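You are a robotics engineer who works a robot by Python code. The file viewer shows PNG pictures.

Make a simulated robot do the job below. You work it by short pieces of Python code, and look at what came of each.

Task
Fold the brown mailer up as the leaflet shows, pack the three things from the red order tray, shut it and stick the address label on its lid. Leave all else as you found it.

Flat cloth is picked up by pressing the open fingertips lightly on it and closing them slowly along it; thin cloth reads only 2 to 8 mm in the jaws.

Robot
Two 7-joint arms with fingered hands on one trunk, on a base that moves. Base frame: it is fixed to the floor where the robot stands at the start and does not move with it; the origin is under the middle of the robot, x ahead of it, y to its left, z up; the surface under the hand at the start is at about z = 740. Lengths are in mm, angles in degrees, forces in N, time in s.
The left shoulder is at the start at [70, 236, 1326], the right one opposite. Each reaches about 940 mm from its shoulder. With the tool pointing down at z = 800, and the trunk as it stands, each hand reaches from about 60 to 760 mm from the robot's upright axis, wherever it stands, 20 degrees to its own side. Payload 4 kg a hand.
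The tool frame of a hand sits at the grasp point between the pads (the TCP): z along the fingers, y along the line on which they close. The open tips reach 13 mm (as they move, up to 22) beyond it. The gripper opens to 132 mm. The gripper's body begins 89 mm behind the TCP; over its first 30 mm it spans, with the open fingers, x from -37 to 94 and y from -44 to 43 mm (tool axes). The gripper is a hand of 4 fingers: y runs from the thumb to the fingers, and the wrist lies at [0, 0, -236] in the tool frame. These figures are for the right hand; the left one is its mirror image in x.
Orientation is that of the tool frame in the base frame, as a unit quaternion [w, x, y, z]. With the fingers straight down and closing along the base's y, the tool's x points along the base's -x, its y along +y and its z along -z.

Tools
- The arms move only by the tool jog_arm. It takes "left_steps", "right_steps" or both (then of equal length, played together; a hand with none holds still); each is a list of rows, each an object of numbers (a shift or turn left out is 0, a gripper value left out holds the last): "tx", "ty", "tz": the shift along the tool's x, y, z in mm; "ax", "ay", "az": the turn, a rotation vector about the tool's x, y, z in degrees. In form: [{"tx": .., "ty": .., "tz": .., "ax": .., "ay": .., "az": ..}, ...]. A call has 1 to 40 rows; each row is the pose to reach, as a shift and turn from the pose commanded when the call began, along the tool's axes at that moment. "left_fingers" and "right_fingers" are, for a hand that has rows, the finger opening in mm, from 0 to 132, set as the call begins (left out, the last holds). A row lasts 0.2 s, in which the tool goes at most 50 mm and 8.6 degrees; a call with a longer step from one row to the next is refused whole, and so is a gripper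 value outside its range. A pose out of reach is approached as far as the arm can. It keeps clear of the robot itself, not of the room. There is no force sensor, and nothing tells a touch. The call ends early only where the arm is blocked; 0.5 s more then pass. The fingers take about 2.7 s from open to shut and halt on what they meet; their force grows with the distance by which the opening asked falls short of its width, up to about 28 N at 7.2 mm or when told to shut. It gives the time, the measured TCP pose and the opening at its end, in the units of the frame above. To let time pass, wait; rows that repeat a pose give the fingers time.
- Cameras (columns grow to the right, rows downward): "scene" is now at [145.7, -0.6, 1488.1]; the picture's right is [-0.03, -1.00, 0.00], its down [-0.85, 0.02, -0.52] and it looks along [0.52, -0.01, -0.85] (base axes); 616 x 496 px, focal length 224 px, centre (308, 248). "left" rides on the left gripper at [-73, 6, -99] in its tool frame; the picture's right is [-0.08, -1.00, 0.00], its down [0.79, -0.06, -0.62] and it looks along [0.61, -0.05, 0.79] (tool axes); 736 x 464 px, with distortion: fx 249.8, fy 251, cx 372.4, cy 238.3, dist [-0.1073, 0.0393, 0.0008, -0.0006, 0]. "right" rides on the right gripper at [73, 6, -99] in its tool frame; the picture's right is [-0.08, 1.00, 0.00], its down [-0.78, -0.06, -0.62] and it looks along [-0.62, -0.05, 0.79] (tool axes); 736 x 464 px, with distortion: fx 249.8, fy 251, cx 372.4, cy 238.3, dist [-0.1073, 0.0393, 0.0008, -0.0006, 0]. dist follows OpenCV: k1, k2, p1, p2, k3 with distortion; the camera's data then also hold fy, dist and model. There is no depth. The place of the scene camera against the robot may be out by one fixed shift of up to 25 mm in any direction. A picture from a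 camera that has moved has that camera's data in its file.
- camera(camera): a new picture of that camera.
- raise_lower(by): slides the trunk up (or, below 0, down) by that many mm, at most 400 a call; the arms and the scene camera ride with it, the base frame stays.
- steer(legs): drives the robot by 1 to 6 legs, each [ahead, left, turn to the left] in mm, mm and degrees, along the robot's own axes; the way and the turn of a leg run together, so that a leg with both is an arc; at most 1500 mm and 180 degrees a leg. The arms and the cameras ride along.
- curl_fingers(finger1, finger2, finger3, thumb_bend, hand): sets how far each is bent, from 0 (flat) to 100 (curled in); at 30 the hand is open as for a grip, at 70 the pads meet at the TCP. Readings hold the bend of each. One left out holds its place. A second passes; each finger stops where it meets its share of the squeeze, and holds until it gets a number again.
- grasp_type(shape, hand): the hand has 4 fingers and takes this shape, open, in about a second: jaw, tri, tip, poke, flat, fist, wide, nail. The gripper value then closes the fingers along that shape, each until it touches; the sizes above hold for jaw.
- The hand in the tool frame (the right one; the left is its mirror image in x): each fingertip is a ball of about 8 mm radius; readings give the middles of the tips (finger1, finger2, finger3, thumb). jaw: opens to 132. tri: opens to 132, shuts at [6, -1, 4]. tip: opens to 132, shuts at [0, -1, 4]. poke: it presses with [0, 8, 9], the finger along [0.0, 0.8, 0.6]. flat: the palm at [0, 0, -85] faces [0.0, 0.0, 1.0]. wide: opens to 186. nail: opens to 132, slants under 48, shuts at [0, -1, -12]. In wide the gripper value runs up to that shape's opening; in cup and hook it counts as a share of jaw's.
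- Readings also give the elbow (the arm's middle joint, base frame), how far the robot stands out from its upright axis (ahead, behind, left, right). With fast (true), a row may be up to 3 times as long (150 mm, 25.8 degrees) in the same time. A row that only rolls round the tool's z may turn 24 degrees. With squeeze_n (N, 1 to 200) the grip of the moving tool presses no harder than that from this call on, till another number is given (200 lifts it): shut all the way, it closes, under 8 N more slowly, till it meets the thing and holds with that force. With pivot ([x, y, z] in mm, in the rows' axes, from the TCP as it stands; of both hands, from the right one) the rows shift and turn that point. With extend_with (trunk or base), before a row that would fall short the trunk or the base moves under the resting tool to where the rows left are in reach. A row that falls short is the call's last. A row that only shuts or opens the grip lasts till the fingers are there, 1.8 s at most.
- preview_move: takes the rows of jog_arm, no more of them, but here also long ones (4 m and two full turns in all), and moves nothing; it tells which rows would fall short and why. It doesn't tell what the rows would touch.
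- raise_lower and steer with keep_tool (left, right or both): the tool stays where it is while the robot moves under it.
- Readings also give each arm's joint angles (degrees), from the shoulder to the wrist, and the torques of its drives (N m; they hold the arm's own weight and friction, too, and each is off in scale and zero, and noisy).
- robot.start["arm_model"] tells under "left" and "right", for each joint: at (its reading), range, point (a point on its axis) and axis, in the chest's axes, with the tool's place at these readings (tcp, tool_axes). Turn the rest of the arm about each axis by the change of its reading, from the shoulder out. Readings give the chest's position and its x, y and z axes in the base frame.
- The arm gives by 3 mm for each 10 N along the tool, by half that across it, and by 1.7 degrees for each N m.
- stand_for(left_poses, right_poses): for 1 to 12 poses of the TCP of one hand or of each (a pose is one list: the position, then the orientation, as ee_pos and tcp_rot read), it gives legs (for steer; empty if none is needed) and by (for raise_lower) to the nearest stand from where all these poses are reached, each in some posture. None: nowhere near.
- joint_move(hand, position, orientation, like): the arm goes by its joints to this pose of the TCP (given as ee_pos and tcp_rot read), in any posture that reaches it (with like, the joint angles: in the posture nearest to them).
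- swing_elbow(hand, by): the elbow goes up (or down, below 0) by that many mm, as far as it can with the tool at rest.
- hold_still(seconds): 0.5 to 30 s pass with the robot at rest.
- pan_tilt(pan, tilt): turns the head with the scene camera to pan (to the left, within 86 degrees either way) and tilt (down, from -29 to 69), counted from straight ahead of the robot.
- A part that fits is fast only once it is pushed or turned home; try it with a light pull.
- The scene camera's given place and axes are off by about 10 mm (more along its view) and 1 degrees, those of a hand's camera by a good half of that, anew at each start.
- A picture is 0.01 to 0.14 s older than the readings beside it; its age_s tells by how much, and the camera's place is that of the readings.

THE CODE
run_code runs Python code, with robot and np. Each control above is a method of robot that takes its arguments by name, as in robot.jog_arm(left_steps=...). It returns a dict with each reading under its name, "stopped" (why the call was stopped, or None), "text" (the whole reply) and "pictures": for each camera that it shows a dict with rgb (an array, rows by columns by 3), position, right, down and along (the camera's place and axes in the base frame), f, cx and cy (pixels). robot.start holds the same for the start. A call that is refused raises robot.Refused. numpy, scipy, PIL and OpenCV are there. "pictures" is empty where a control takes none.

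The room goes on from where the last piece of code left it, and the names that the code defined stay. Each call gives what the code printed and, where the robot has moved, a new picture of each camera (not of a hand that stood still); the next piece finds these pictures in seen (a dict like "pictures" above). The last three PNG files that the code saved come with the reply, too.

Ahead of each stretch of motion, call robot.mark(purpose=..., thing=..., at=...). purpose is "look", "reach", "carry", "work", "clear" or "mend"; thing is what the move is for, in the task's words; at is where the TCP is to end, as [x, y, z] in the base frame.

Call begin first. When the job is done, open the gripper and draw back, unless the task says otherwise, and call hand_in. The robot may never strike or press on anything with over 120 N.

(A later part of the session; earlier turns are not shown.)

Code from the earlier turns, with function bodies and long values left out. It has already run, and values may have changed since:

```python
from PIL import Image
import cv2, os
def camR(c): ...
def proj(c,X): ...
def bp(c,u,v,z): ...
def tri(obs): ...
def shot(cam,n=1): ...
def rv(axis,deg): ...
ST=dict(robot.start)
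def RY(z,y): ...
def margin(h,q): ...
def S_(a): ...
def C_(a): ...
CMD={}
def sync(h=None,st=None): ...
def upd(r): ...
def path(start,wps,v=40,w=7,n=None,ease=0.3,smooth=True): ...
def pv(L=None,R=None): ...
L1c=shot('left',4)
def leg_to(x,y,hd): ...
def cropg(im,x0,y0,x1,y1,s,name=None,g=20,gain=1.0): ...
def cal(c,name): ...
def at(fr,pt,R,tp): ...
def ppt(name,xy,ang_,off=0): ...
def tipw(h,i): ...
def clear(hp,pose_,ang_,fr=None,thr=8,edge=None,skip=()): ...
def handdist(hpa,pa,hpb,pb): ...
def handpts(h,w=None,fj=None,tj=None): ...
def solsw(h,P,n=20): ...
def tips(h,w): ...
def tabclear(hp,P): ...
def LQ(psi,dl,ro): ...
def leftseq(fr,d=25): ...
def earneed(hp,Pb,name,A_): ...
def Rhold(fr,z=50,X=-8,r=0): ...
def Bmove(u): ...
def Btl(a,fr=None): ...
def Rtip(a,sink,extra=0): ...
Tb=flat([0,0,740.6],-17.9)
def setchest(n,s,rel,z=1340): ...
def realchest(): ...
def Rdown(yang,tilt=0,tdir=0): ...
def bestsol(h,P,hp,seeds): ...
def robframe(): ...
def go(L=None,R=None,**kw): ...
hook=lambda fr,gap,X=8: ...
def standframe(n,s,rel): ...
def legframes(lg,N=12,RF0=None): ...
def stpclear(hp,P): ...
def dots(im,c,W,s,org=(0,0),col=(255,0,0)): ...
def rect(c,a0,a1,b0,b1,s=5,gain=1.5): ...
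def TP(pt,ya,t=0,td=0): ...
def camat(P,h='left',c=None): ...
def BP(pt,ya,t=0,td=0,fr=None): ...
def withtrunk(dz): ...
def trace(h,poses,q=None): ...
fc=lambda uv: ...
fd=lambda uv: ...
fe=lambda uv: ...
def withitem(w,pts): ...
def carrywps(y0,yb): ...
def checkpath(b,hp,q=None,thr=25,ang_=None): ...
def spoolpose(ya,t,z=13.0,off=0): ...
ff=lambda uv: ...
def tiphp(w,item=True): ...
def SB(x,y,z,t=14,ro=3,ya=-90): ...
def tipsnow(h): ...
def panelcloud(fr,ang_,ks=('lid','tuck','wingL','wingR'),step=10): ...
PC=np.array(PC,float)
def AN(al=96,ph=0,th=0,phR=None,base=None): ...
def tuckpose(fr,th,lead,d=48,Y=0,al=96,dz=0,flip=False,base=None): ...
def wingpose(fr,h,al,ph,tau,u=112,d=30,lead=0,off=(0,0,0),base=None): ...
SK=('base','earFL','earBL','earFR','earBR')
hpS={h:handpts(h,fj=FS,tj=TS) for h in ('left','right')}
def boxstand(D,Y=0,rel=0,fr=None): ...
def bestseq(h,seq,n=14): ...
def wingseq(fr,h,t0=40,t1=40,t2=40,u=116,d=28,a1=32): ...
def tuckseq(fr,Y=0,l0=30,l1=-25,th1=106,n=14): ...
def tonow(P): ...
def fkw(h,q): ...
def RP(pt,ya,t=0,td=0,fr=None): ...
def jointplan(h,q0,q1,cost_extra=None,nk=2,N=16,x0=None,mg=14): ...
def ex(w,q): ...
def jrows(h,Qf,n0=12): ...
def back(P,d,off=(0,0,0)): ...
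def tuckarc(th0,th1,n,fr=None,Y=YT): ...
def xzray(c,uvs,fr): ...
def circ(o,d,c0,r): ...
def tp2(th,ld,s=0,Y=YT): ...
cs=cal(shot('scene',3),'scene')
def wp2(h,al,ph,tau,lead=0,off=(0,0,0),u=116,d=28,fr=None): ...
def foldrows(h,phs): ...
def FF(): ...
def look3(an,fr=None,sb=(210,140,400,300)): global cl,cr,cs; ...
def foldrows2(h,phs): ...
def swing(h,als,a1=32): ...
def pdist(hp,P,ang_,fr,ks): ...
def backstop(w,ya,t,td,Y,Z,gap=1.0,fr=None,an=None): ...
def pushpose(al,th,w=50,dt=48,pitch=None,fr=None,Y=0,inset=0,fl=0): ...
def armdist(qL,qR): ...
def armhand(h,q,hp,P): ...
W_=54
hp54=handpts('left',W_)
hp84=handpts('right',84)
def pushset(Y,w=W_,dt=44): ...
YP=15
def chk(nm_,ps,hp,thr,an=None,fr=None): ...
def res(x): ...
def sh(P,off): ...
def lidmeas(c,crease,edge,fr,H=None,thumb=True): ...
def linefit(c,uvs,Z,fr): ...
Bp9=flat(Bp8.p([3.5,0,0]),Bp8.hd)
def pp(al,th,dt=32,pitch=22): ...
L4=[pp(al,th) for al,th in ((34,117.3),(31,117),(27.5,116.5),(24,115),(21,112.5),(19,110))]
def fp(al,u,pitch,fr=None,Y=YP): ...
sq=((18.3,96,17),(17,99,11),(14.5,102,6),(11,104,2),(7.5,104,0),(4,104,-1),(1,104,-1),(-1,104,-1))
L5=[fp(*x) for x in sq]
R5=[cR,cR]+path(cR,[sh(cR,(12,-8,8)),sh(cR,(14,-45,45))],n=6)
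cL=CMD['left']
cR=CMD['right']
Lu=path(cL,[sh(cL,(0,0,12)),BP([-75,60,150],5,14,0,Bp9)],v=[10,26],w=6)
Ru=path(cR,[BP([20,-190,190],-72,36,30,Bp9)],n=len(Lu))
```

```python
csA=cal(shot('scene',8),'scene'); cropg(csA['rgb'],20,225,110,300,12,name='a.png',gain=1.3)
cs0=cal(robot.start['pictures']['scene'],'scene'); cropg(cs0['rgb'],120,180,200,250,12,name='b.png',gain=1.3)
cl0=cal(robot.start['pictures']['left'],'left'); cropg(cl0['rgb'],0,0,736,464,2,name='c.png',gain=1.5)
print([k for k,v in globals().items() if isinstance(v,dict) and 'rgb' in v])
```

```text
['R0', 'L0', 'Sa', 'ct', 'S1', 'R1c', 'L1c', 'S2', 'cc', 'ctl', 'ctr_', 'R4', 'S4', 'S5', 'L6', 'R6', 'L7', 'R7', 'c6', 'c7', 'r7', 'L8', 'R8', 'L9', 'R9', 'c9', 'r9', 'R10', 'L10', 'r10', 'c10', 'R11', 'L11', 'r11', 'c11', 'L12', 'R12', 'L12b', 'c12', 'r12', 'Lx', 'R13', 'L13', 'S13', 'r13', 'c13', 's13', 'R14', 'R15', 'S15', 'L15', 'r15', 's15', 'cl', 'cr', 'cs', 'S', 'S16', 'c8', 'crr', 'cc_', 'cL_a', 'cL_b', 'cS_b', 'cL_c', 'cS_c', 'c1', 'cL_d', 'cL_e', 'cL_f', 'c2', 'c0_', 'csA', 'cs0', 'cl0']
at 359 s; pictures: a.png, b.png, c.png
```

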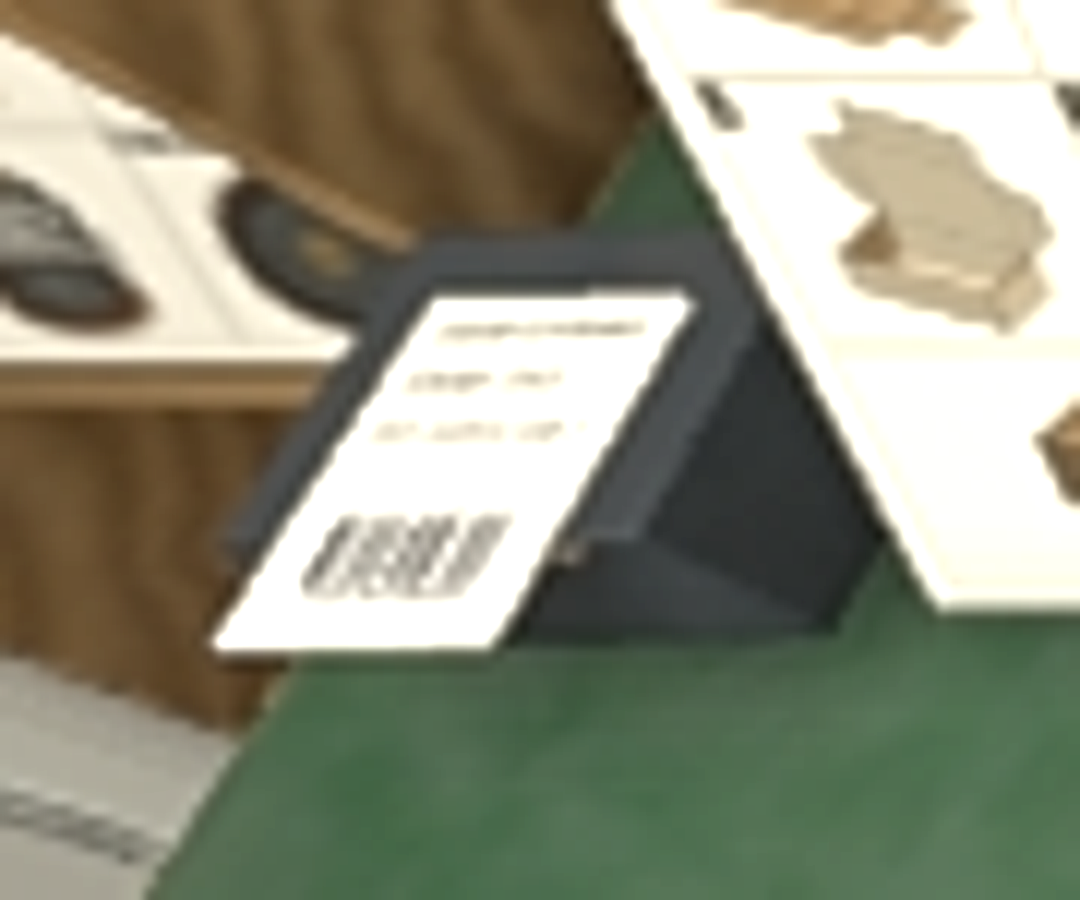

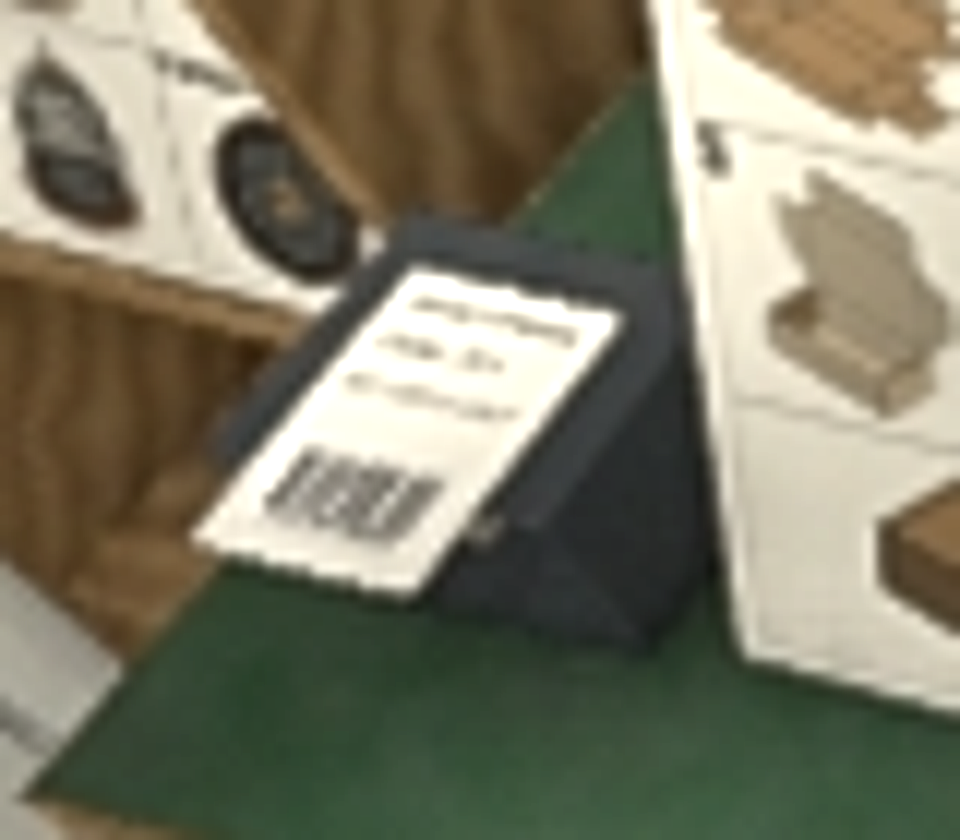

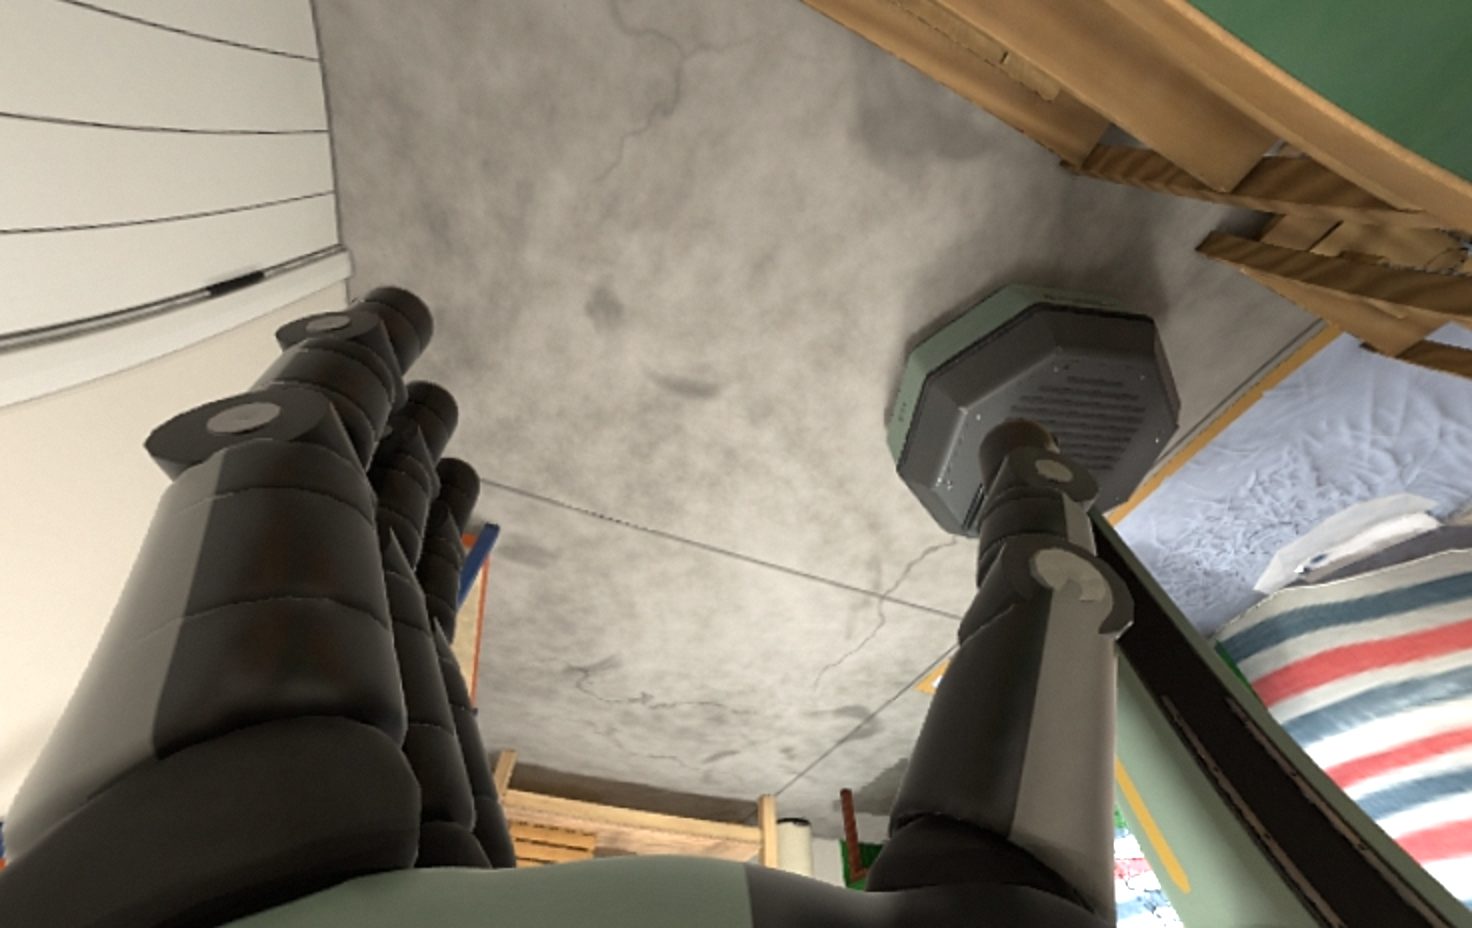

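```python
cA={'FL':(213,648),'FR':(494,651),'BR':(694,296),'BL':(437,295),'dFR':(640,537),'dFL':(222,548),'dFRfoot':(835,632)}
c0={'FL':(191,538),'FR':(411,597),'BR':(626,316),'BL':(418,267),'dFR':(538,527),'dFL':(205,450),'dFRfoot':(652,650)}
LB={}
for k in cA:
    X,e=tri([(csA,20+cA[k][0]/12,225+cA[k][1]/12),(cs0,120+c0[k][0]/12,180+c0[k][1]/12)]); LB[k]=X; print(k,Tb.inv(X).round(0),e)
cen=np.mean([LB[k] for k in ('FL','FR','BR','BL')],0)
for k,v in list(globals().items()):
    if isinstance(v,dict) and 'rgb' in v and 'dist' in v:
        d=(cen-v['position'])@camR(v).T
        if d[2]>50 and np.hypot(d[0],d[1])<1.7*d[2]:
            uv=proj(v,cen)
            if 0<uv[0]<736 and 0<uv[1]<464: print(k,uv.round(0),round(np.linalg.norm(d)),Tb.inv(np.array(v['position'])).round(0))
```

```text
FL [439. 773.  87.] [array([-0. , -0.3]), array([-0. ,  0.2])]
FR [440. 698.  84.] [array([-0. , -0.4]), array([-0.1,  0.4])]
BR [550. 693.  93.] [array([-0.1, -0.3]), array([-0. ,  0.2])]
BL [551. 771.  91.] [array([-0. , -0.1]), array([-0. ,  0.1])]
dFR [480. 689.  72.] [array([-0. , -0.2]), array([-0. ,  0.2])]
dFL [476. 807.  73.] [array([-0. , -0.2]), array([-0. ,  0.1])]
dFRfoot [480. 685.   7.] [array([-0. , -0.4]), array([-0.1,  0.3])]
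R1c [331. 429.] 752 [565.   4. 259.]
L1c [365. 407.] 474 [256. 347. 224.]
ctl [247. 237.] 1322 [ -64.  -21. -841.]
cl [311. 441.] 869 [ 440. -118.  248.]
cc_ [689. 282.] 522 [696. 371. 405.]
cL_a [534. 365.] 887 [ 469. -121.  323.]
cL_c [696. 376.] 533 [812. 340. 259.]
at 359 s; pictures: none, as the robot has not moved
```

```python
ims=[]
for k in ('L1c','cc_','cL_c','cL_a'):
    v=globals()[k]; u=proj(v,cen); x0=int(np.clip(u[0]-50,0,636)); y0=int(np.clip(u[1]-45,0,374))
    im=cropg(v['rgb'],x0,y0,x0+100,y0+90,7,gain=1.3).copy()
    for kk in LB:
        q=(proj(v,LB[kk])-[x0,y0])*7; cv2.circle(im,(int(q[0]),int(q[1])),4,(255,0,0),1)
    cv2.putText(im,f'{k} {x0},{y0}',(5,20),0,0.6,(255,255,0),1); ims.append(im)
Image.fromarray(np.vstack([np.hstack(ims[:2]),np.hstack(ims[2:])])).save('a.png')
```

```text
at 359 s; pictures: a.png
```

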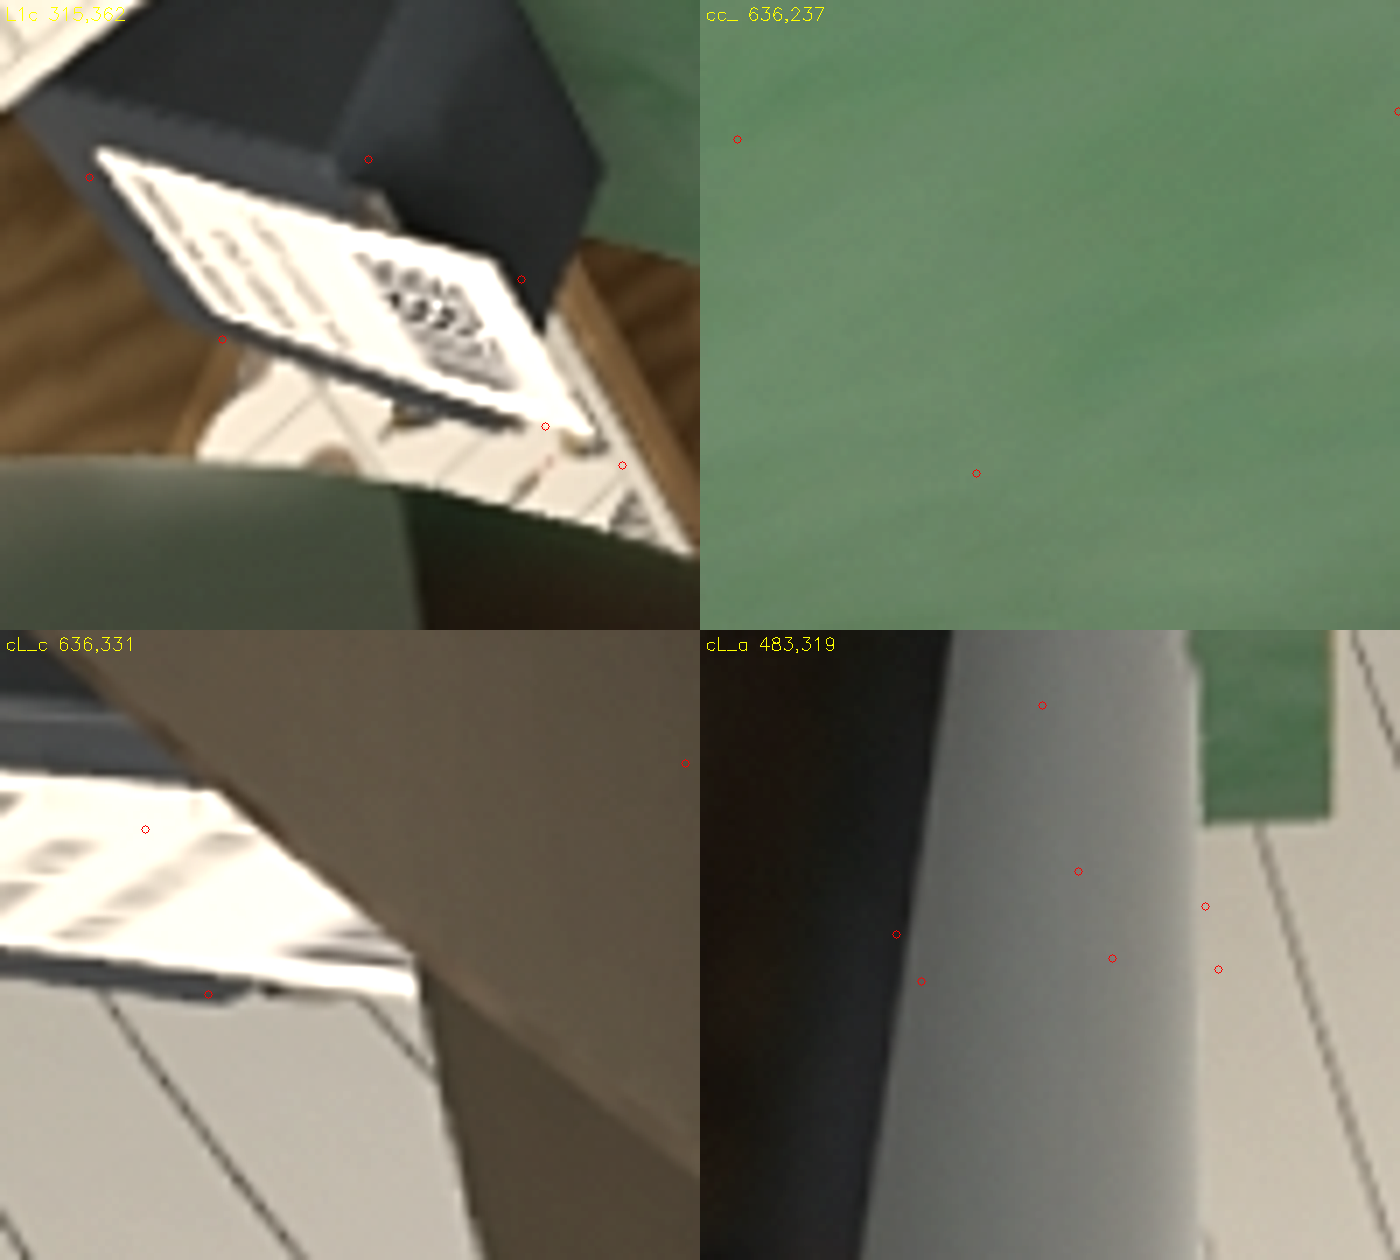

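```python
cS={'FL':(595,435),'FR':(497,260),'BR':(96,147),'BL':(218,314),'dFR':(335,170)}
for k in cS:
    X,e=tri([(csA,20+cA[k][0]/12,225+cA[k][1]/12),(cs0,120+c0[k][0]/12,180+c0[k][1]/12),(L1c,315+cS[k][0]/7,362+cS[k][1]/7)]); LB[k]=X; print(k,Tb.inv(X).round(0),e)
print([round(np.linalg.norm(LB[a]-LB[b]),1) for a,b in (('FL','FR'),('BL','BR'),('FL','BL'),('FR','BR'))])
# left wall / door on the floor
for uv in ((0,345),(40,385),(60,310)): print(Tb.inv(bp(csA,*uv,0)).round(0))
for uv in ((290/2,520/2),(110/2,750/2),(200/2,640/2)): print('door foot',Tb.inv(bp(cs0,*uv,0)).round(0))
cropg(csA['rgb'],0,150,308,410,4,name='a.png',gain=1.3);
```

```text
FL [443. 775.  83.] [array([ 1. , -0.9]), array([ 0.7, -0.2]), array([2.9, 2.1])]
FR [442. 697.  84.] [array([ 0.7, -0.8]), array([0.6, 0.1]), array([2.3, 2. ])]
BR [556. 700.  85.] [array([ 0.7, -0.4]), array([0.3, 0.2]), array([0.9, 1.6])]
BL [555. 776.  86.] [array([ 0.7, -0.3]), array([ 0.4, -0. ]), array([1.2, 1.5])]
dFR [476. 677.  83.] [array([ 0.1, -0.4]), array([0.6, 0.1]), array([1.2, 1.2])]
[np.float64(78.6), np.float64(76.4), np.float64(112.5), np.float64(114.2)]
[ 353. 1787. -741.]
[ 138. 1407. -741.]
[ 572. 1540. -741.]
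door foot [ 561. 1414. -741.]
door foot [-221. 1423. -741.]
door foot [ 105. 1407. -741.]
at 359 s; pictures: a.png
```

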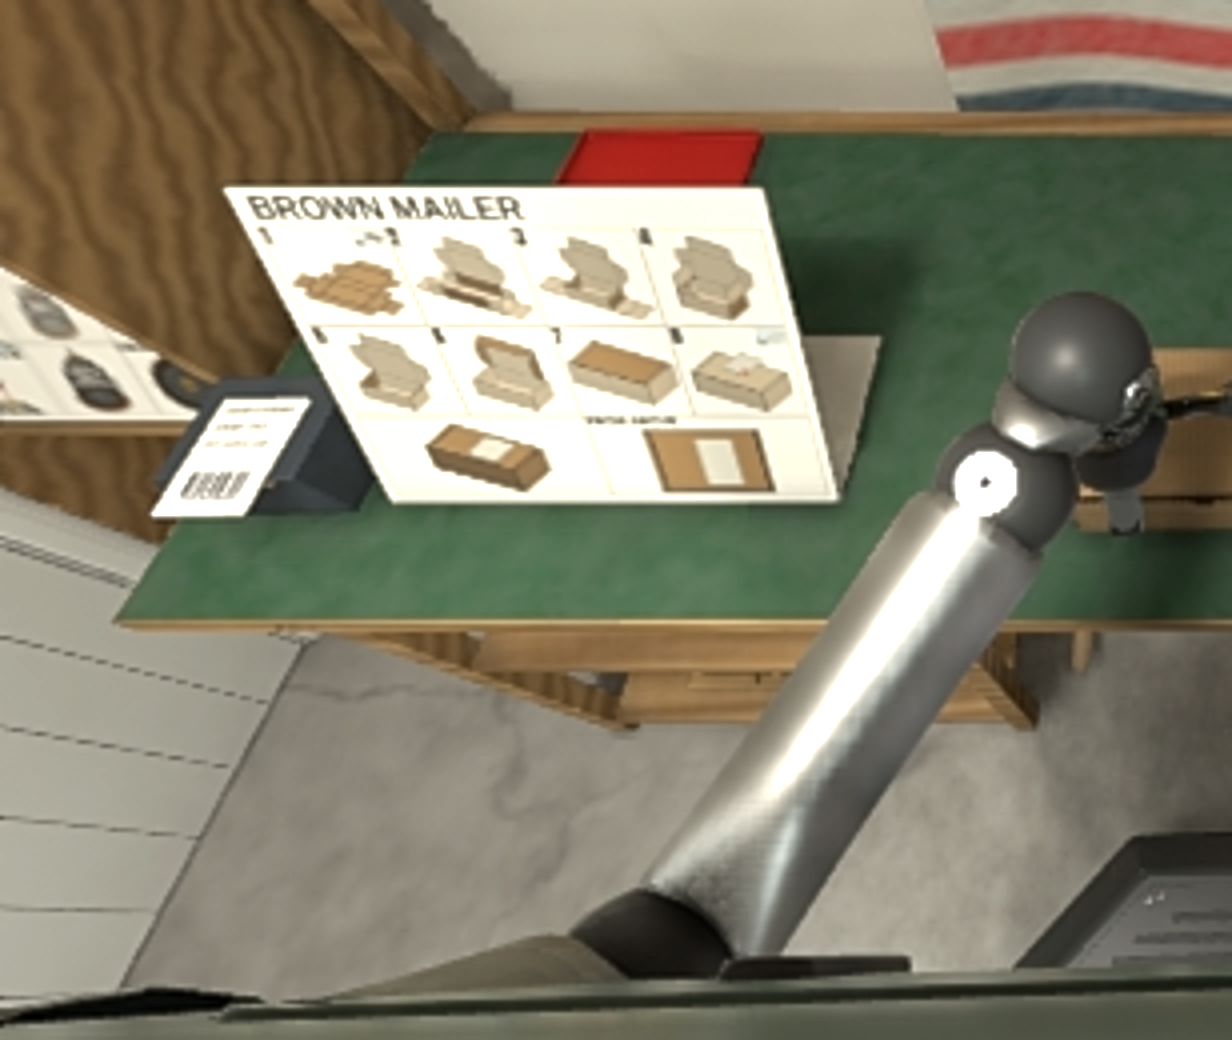

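```python
def Rh(p,yaw=0,roll=0):  # hand pointing +X, pitched p below level, fingers on top
    return rv((0,0,1),yaw)@RY((C_(p),0,-S_(p)),(S_(p),0,C_(p)))@rv((0,0,1),roll)
def LP(pt,p,yaw=0,fr=None): return at(fr or Tb,pt,Rh(p,yaw),PC)
lab0=LP([457,737,84],0)
XL0,YL0=6.0,-19.6
place=[at(Bp9,[XL0+56.5-98*C_(s_),YL0,78+98*S_(s_)],Rh(p),PC) for p,s_ in ((15,35),(22,26),(30,19),(38,13))]
for P_ in place: print(Bp9.inv(P_[0]).round(0),clear(hpS['left'],P_,AN(0,90,90),Bp9,thr=20,skip=SK+('tuck','wingL','wingR')))
def RPt(pt,ya,t,td,w,i=2,fr=None): return at(fr or Bp9,pt,Rdown(ya,t,td),tips('right',w)[i])
hold=RPt([XL0+45,YL0,87],-80,30,60,30)
print(Bp9.inv(hold[0]),clear(handpts('right',30),hold,AN(0,90,90),Bp9,thr=20,skip=SK),[handdist(hpS['left'],P_,handpts('right',30),hold) for P_ in place])
for D,Y,rel,z in ((555,0,0,1370),(600,0,0,1370),(590,-60,0,1370),(560,-130,12,1370),(590,-60,0,1300)):
    setchest(*boxstand(D,Y,rel,Bp9),z=z); print(D,Y,rel,z)
    for o_ in bestseq('left',place,8)[:3]: print('   L',o_[:3],o_[4])
    print('   R',[(x.round(0).astype(int).tolist(),round(margin('right',x))) for x in solsw('right',hold,8)[:3]])
for n_,s_,rel in ((-60,500,0),(-60,400,0),(-50,330,10),(-90,450,0)):
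    setchest(n_,s_,rel,z=1370); print(n_,s_,rel,[(x.round(0).astype(int).tolist(),round(margin('left',x))) for x in solsw('left',lab0,10)[:3]])
realchest()
```

```text
[-22. -20. 136.] front:th.2 15+, lid:th.2 14-
[-29. -20. 124.] front:th.2 8-, lid:th.1 12-
[-34. -20. 113.] front:th.1 7+, lid:th.1 9-
[-36. -20. 104.] front:th.1 5-, lid:th.0tip 6-
[ 66.1   1.4 107.8] back:f2.0tip 10+, lid:f3.0tip 1- ['f1.1/block 19', 'f1.1/block 28', 'f1.2/block 30', 'f1.2/block 32']
555 0 0 1370
   L (21, 0, [-5, -2, -52, 82, 51, -6, 4]) [0, -1, -54, 89, 54, -38, 0]
   L (11, 0, [60, -8, -130, 77, -72, -96, -158]) [74, -10, -136, 88, -61, -65, -161]
   L (3, 0, [68, -5, -144, 87, -2, -95, 146]) [58, 13, -119, 94, 7, -79, 112]
   R [([68, 21, -101, 71, -36, -6, -146], 26), ([26, -3, -8, 66, -56, -61, 145], 20), ([20, -17, 8, 72, -30, -75, 106], 6)]
600 0 0 1370
   L (17, 0, [19, 5, -81, 72, 67, -28, 27]) [15, 6, -67, 83, 52, -49, 20]
   L (16, 0, [-2, -7, -44, 78, 44, -4, 2]) [6, -1, -52, 83, 49, -40, 5]
   R [([35, -3, -10, 53, -51, -56, 141], 20), ([29, -12, 5, 58, -35, -68, 114], 11), ([28, -20, 13, 61, -12, -73, 87], 3)]
590 -60 0 1370
   L (25, 0, [-5, 2, -43, 86, 42, -8, 5]) [1, 6, -47, 92, 44, -40, 5]
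   L (25, 0, [9, 12, -67, 83, 59, -20, 20]) [7, 12, -58, 92, 47, -46, 15]
   R [([31, -11, -7, 54, -37, -62, 127], 12), ([72, 7, -109, 55, -33, 2, -140], 30)]
560 -130 12 1370
   L (34, 0, [9, 16, -69, 87, 50, -18, 21]) [9, 17, -62, 95, 36, -45, 20]
   L (29, 0, [-6, 6, -44, 90, 32, -8, 5]) [0, 9, -48, 96, 32, -40, 7]
   L (18, 0, [-14, -5, -28, 91, 17, -3, -8]) [-4, 4, -42, 96, 30, -38, 1]
   R [([70, 19, -105, 71, -33, -11, -132], 40), ([22, -7, -7, 70, -37, -65, 137], 16)]
590 -60 0 1300
   L (29, 0, [2, 10, -55, 98, 55, -22, 4]) [4, 7, -50, 103, 55, -50, -5]
   L (23, 0, [-9, 0, -39, 100, 40, -14, -7]) [0, 3, -45, 103, 52, -47, -10]
   L (8, 0, [70, 6, -123, 95, -74, -98, -163]) [88, -1, -137, 102, -60, -61, -160]
   R [([65, 12, -79, 62, -53, -14, -154], 18), ([32, -14, -2, 64, -47, -73, 135], 9), ([28, -20, 2, 68, -29, -78, 114], 3)]
-60 500 0 [([2, 28, -69, 69, 68, 6, 48], 16), ([-18, -11, 19, 78, -24, 28, -16], 12), ([-16, 15, -26, 77, 32, 26, 22], 38)]
-60 400 0 [([-19, 17, -9, 77, 16, 31, 22], 40), ([-17, 1, 19, 76, -21, 30, -4], 24), ([0, -15, 62, 67, -64, 11, -36], 8)]
-50 330 10 [([-5, 1, 29, 64, -44, 25, -18], 24), ([2, 34, -52, 63, 47, 23, 54], 37), ([13, 37, -77, 57, 63, 11, 67], 21)]
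-90 450 0 [([-12, -7, 24, 74, -28, 26, -15], 16), ([-9, 22, -32, 72, 39, 23, 34], 45), ([5, 31, -66, 65, 64, 7, 53], 20)]
at 359 s; pictures: none, as the robot has not moved
```

```python
RF=robframe(); RFp=standframe(-60,390,4); lgp=leg_to(RFp.o[0],RFp.o[1],RFp.hd); print(lgp)
pre=LP([457-85,737,84+30],0); Lt=RF.pose(*RFp.ipose(pre)); print(RF.inv(Lt[0]),Bp9.inv(Lt[0]))
hp36=handpts('left',36)
Lp=path(CMD['left'],[BP([-105,190,165],0,48,0,Bp9),Lt],v=[36,36],w=8)
Rt=RP([430,-215,185],-78,40,15)
Rp=path(CMD['right'],[Rt],n=len(Lp))
print(len(Lp),pv(Lp,Rp)); print(trace('left',Lp)[::3],trace('left',Lp)[-1],trace('right',Rp)[-1]); chk('L',Lp,hp54,25,AN(0,90,90),Bp9); chk('R',Rp,hp84,25,AN(0,90,90),Bp9)
print(min(stpclear(hp54,P_) for P_ in Lp),[tabclear(hp54,P_) for P_ in Lp[-2:]])
for f_ in legframes(lgp,8):
    a=f_.pose(*RF.ipose(Lt)); b=f_.pose(*RF.ipose(Rt)); print(Tb.inv(f_.p([0,0,0]))[:2].round(0),stpclear(hp36,a),stpclear(hp84,b),clear(hp84,b,AN(0,90,90),Bp9,thr=50,skip=SK))
```

```text
[-22.3, 510.5, 2.5]
[450.7 316.3 855.6] [-101.6  320.   115. ]
12 every row is in reach
[([2, 12, -34, 114, 3, -94, 37], 21, 0), ([13, 47, -64, 126, 19, -74, 56], 18, 0), ([9, 55, -83, 121, 62, -39, 32], 22, 0), ([-10, 51, -64, 101, 61, -3, 41], 23, 0)] ([-15, 41, -51, 84, 59, 17, 47], 25, 0) ([-26, 7, 10, 132, -46, -59, 125], 12, 0)
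84 [(np.float64(61.7), 'th.2'), (np.float64(47.7), 'th.2')]
[ -13. -119.] 88 521 
[-18. -55.] 91 460 
[-23.   9.] 97 400 
[-28.  72.] 102 343 
[-34. 136.] 108 289 
[-40. 199.] 115 242 
[-46. 263.] 121 206 
[-53. 327.] 129 186 
[-60. 390.] 157 167
at 359 s; pictures: scene
```

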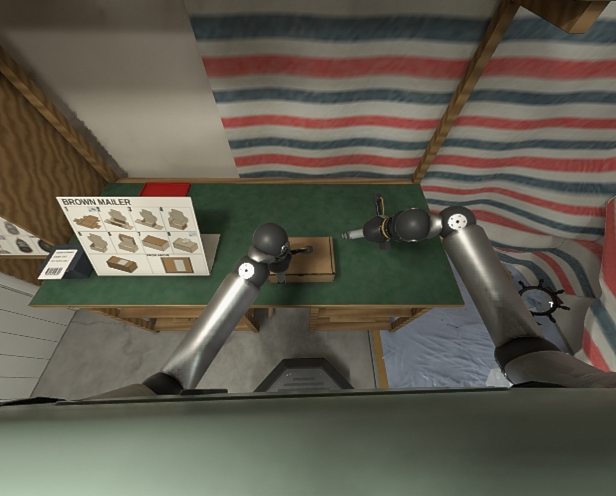

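```python
Rt=RP([505,-205,190],-75,38,25); Rp=path(CMD['right'],[Rt],n=len(Lp))
print(min(stpclear(hp84,f_.pose(*RF.ipose(Rt))) for f_ in legframes(lgp,8)))
assert min(stpclear(hp84,f_.pose(*RF.ipose(Rt))) for f_ in legframes(lgp,8))>70
robot.mark(purpose='reach',thing='address label',at=[float(x) for x in lab0[0]])
r=go(Lp,Rp,lf=36,rf=30)
csB=cal(shot('scene',4),'scene'); cropg(csB['rgb'],255,225,350,292,12,name='c.png',gain=1.8)
r=upd(robot.steer(legs=[lgp])); RF=robframe(); sync(); print(r['stopped'],ST['robot x, y, heading'],Tb.inv(RF.o),ST['chest position'])
REAL={'c':list(ST['chest position']),'A':[list(a) for a in ST['chest axes']]}
csC=cal(shot('scene',6),'scene'); u=proj(csC,cen); x0,y0=int(u[0]-45),int(u[1]-40); print(x0,y0); cropg(csC['rgb'],x0,y0,x0+90,y0+80,12,name='a.png',gain=1.1)
clC=cal(shot('left',4),'left'); im=cropg(clC['rgb'],0,0,736,464,2,gain=1.3).copy()
for kk in LB: q=proj(clC,LB[kk])*2; cv2.circle(im,(int(q[0]),int(q[1])),4,(255,0,0),1)
Image.fromarray(im).save('b.png')
```

```text
99
left pos [471.5  68.2 853.5] err [-1.   1.  -2.1] rot err [0.2 0.1 0. ] w 37.4 q [  5.  46. -86.  79.  80.   1.  57.]
right pos [ 375.1 -445.7  931.5] err [-2.4  2.5  0.9] rot err [-0.2  0.1  0.5] w 30.3 q [ -2.  35.  -9. 121. -59. -49. 165.]
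None [73.1, 387.3, -14.8] [ -49.5  391.  -740.6] [71.1, 384.6, 1368.6]
169 210
at 366 s; pictures: scene, right, left, c.png, a.png, b.png
```

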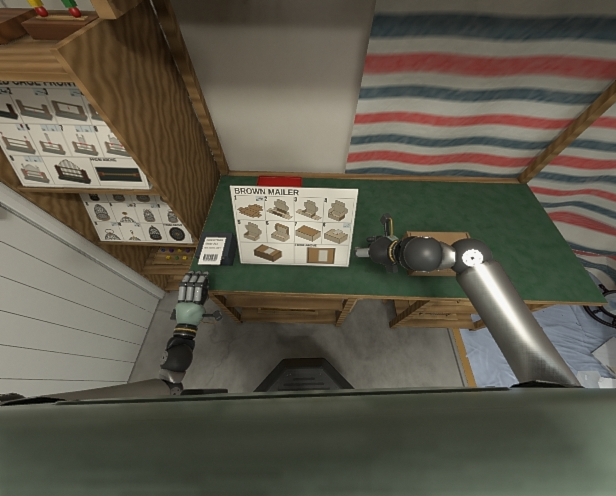

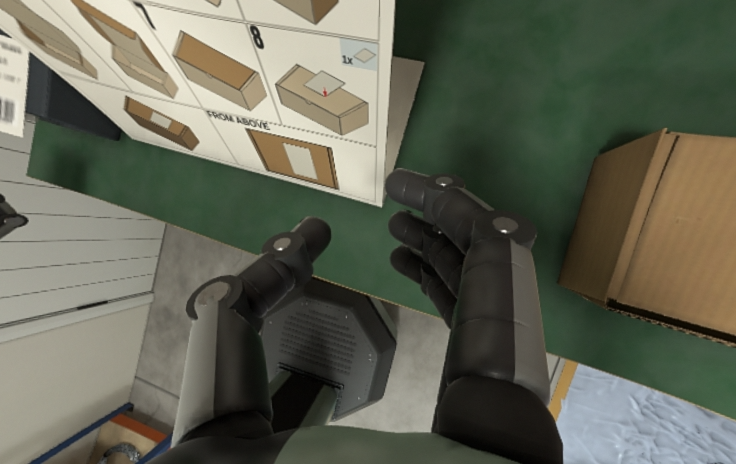

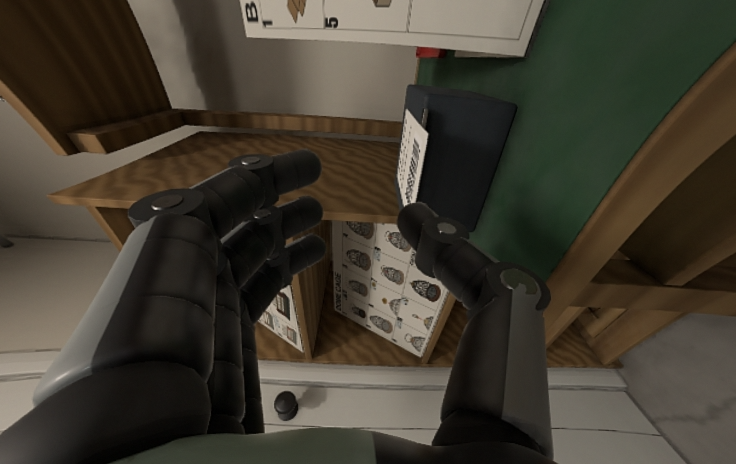

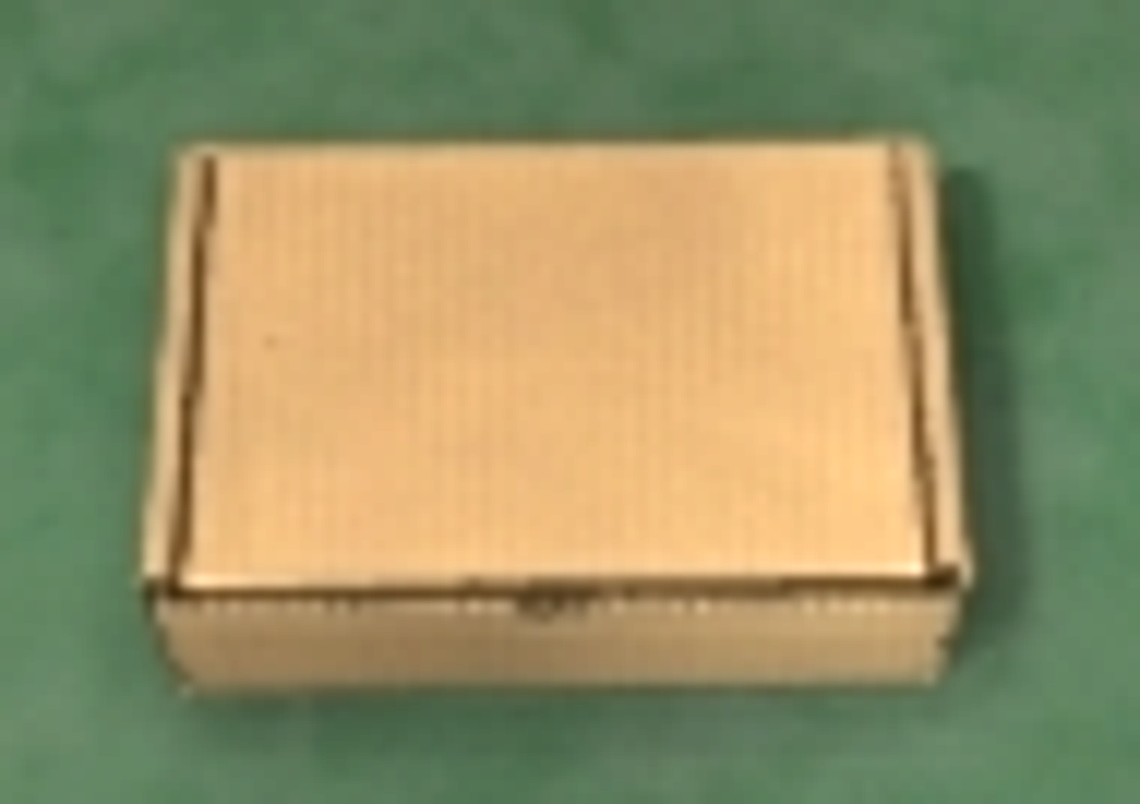

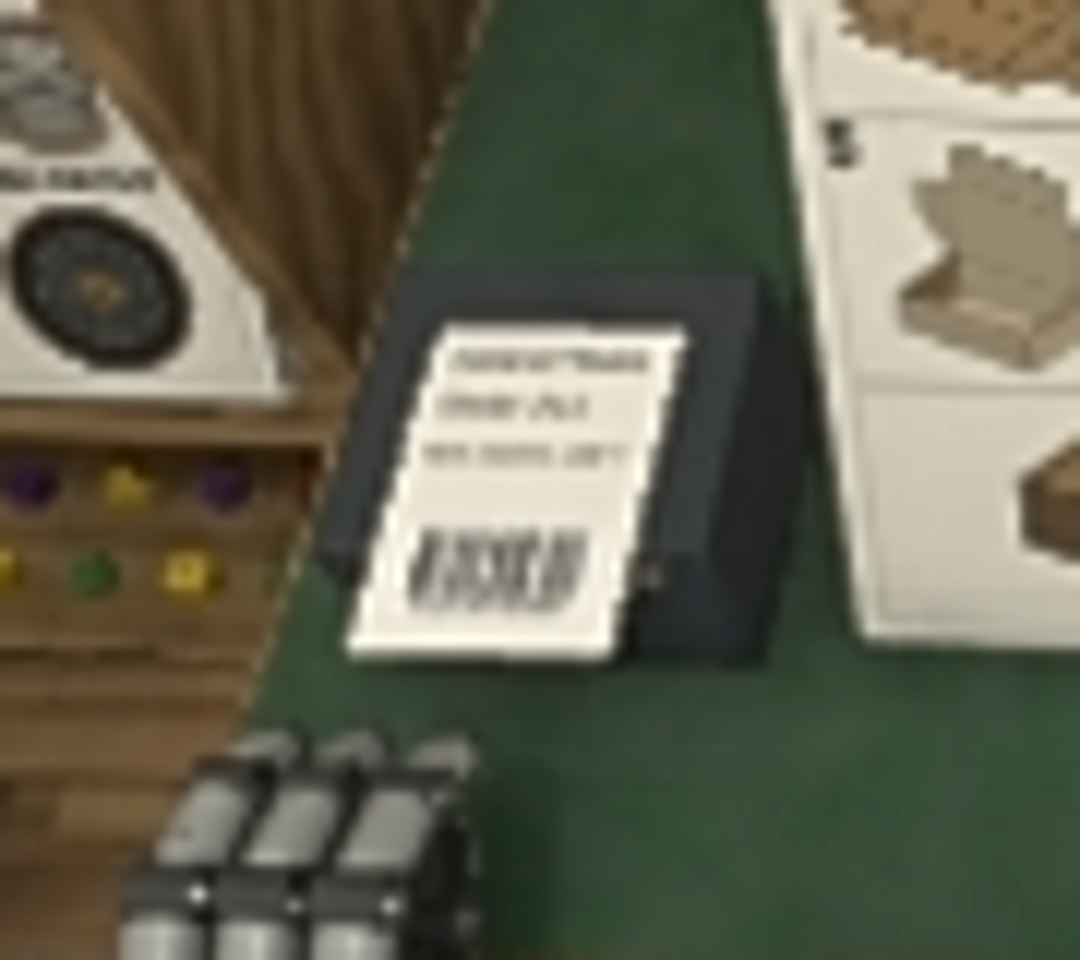

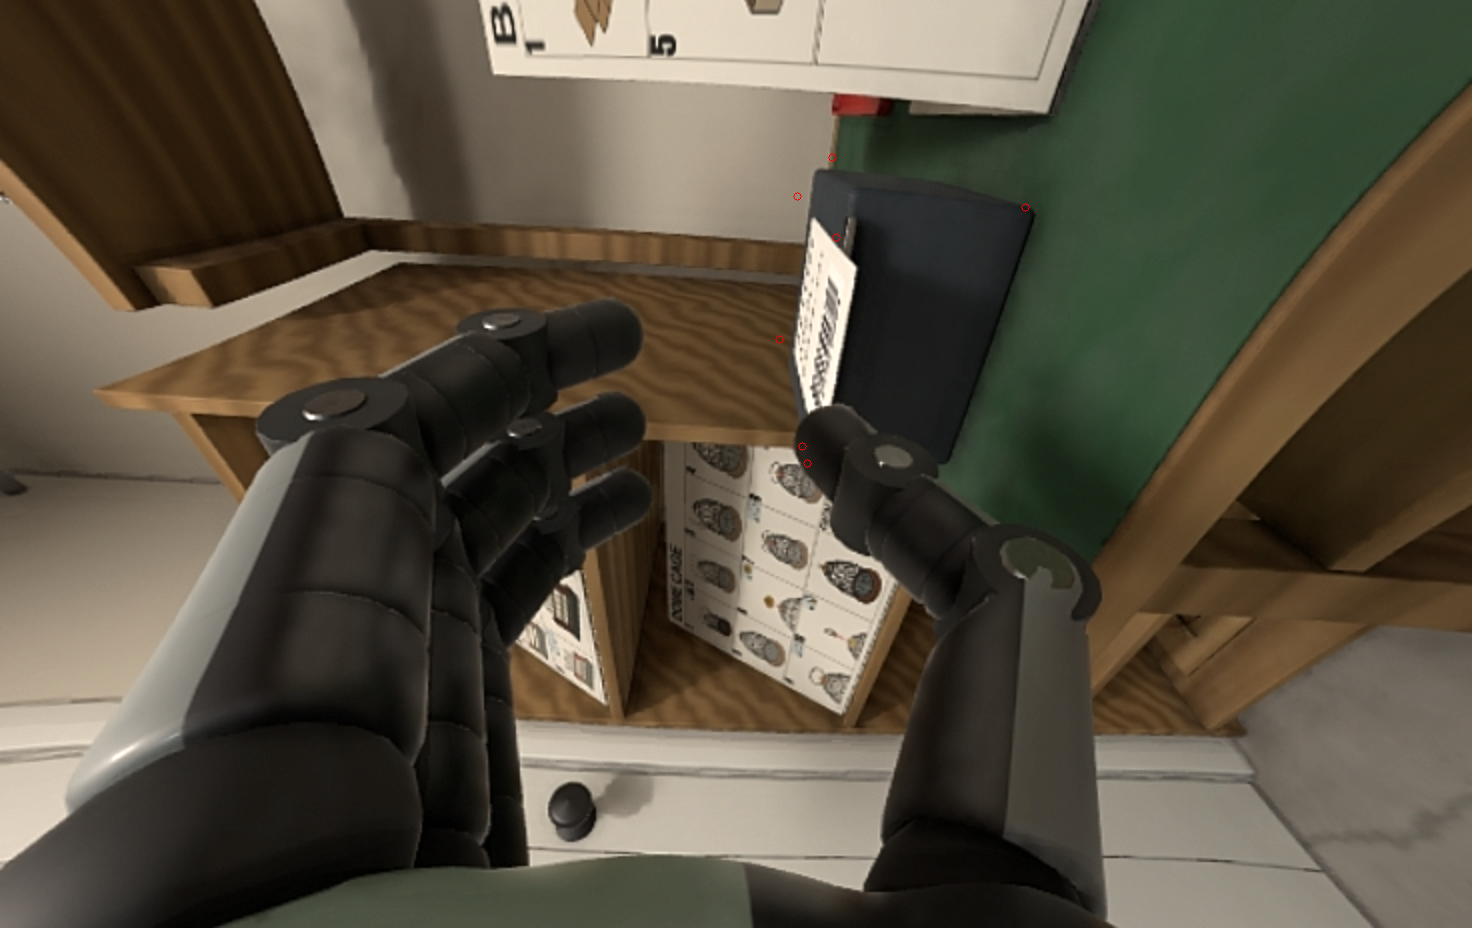

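```python
cropg(clC['rgb'],370,80,470,230,8,name='a.png',gain=1.5)
crC=cal(shot('right',4),'right'); cropg(crC['rgb'],0,20,130,160,8,name='b.png',gain=1.3)
cC={'FL':(346,655),'FR':(612,660),'BR':(689,333),'BL':(445,326),'dFR':(708,557),'dFL':(318,553)}
cL_={'FR':(857/2,266/2),'BR':(813/2,219/2),'BL':(793/2,350/2),'dFR':(853/2,188/2)}
for k in cC:
    ob=[(csC,169+cC[k][0]/12,210+cC[k][1]/12),(csA,20+cA[k][0]/12,225+cA[k][1]/12)]
    X,e=tri(ob); print(k,'scene only',Tb.inv(X).round(1),e)
    if k in cL_: X,e=tri(ob[:1]+[(clC,*cL_[k])]); print('    with hand',Tb.inv(X).round(1),e)
```

```text
FL scene only [442.  783.5  77.8] [array([-0., -0.]), array([ 0., -0.])]
FR scene only [442.  704.5  78.1] [array([0. , 0.2]), array([ 0. , -0.3])]
    with hand [444.3 705.5  75.4] [array([0.1, 0. ]), array([-0.3,  0.6])]
BR scene only [556.8 706.2  81.3] [array([-0. ,  0.1]), array([ 0. , -0.1])]
    with hand [561.5 710.   75. ] [array([-0.2, -0. ]), array([ 0.3, -0.7])]
BL scene only [556.9 783.8  81.2] [array([0. , 0.1]), array([ 0. , -0.1])]
    with hand [560.3 785.3  76.7] [array([ 0.3, -0. ]), array([-0.3,  0.8])]
dFR scene only [478.4 684.4  76.6] [array([0. , 0.2]), array([ 0. , -0.3])]
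    with hand [481.2 686.1  73.4] [array([-0.,  0.]), array([ 0. , -0.1])]
dFL scene only [474.7 801.5  77.5] [array([0. , 0.3]), array([-0. , -0.4])]
at 366 s; pictures: a.png, b.png
```

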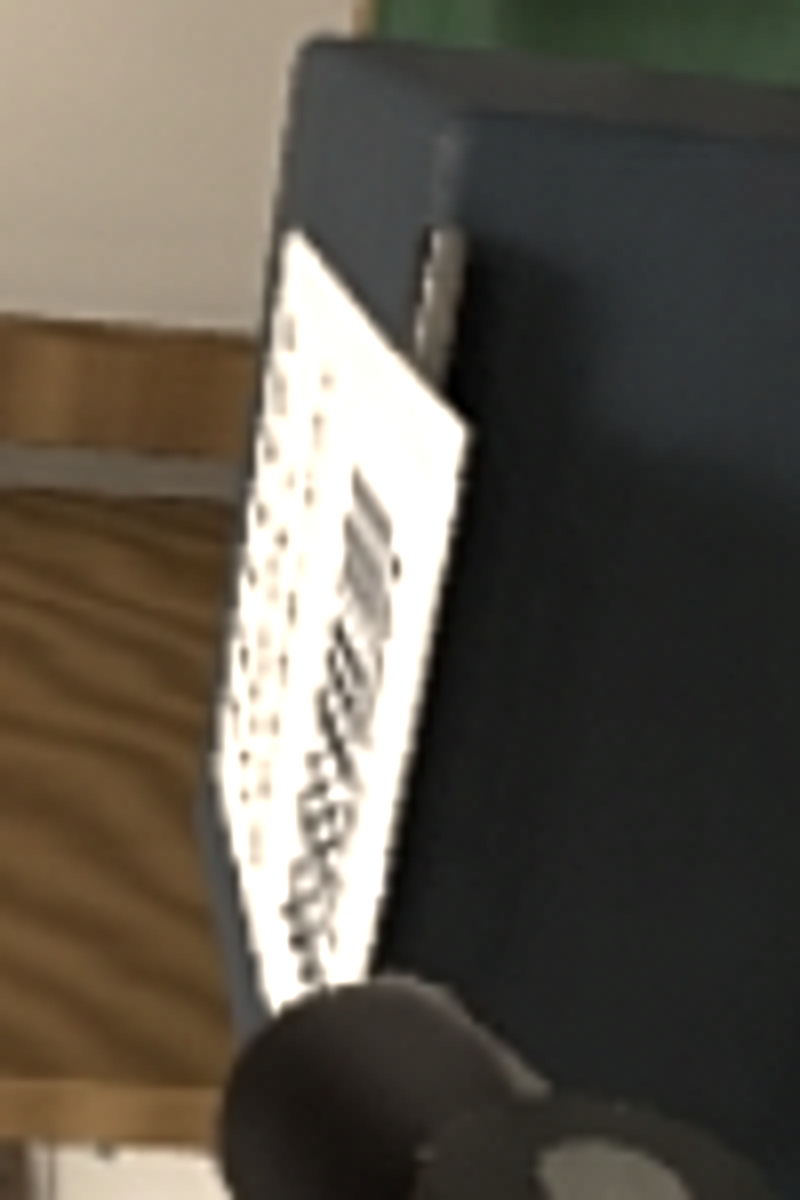

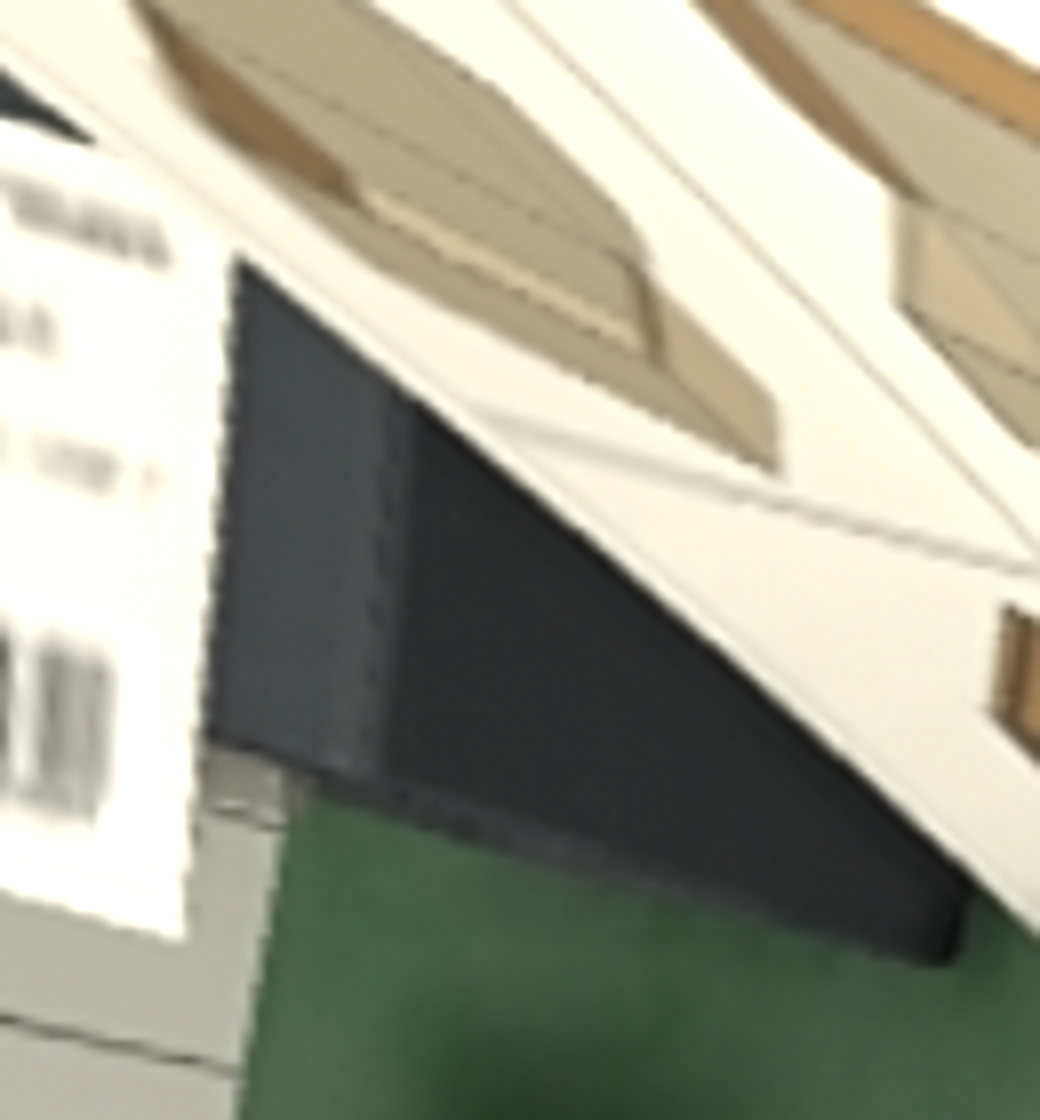

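```python
hp24=handpts('left',24)
lab0=LP([456,744.7,75.5],3,1)
La=path(CMD['left'],[LP([412,744,84],2,1),LP([438,744.4,76.5],3,1)],v=[16,12],w=6,ease=0.4)
print(len(La),[tabclear(hp24,P_)[0] for P_ in La+[lab0]],pv(La+[lab0]))
r=go(La,None,lf=24)
clD=cal(shot('left',4),'left'); im=cropg(clD['rgb'],240,60,520,340,5,gain=1.3).copy()
LC=Tb.p(np.array([(444.3,705.5,75.5),(443,784,75.5),(560.3,785.3,75.5),(561.5,708,75.5)]))
W=np.vstack([a+(b-a)*np.linspace(0,1,25)[:,None] for a,b in zip(LC,np.roll(LC,-1,0))]); dots(im,clD,W,5,(240,60)); Image.fromarray(im).save('a.png')
print(Tb.inv(np.array([tipw('left',i) for i in range(4)])).round(1).tolist())
```

```text
7 [np.float64(46.2), np.float64(37.4), np.float64(29.5), np.float64(24.3), np.float64(20.8), np.float64(18.8), np.float64(18.3), np.float64(17.3)] every row is in reach
left pos [641.8 576.2 815.9] err [ 0.5  1.2 -2.4] rot err [0.  0.  0.2] w 24.0 q [  3.  40. -72.  69.  66.   5.  59.]
[[440.7, 722.6, 94.7], [439.3, 746.0, 95.3], [439.7, 767.9, 94.4], [435.3, 745.6, 54.3]]
at 368 s; pictures: scene, left, a.png
```

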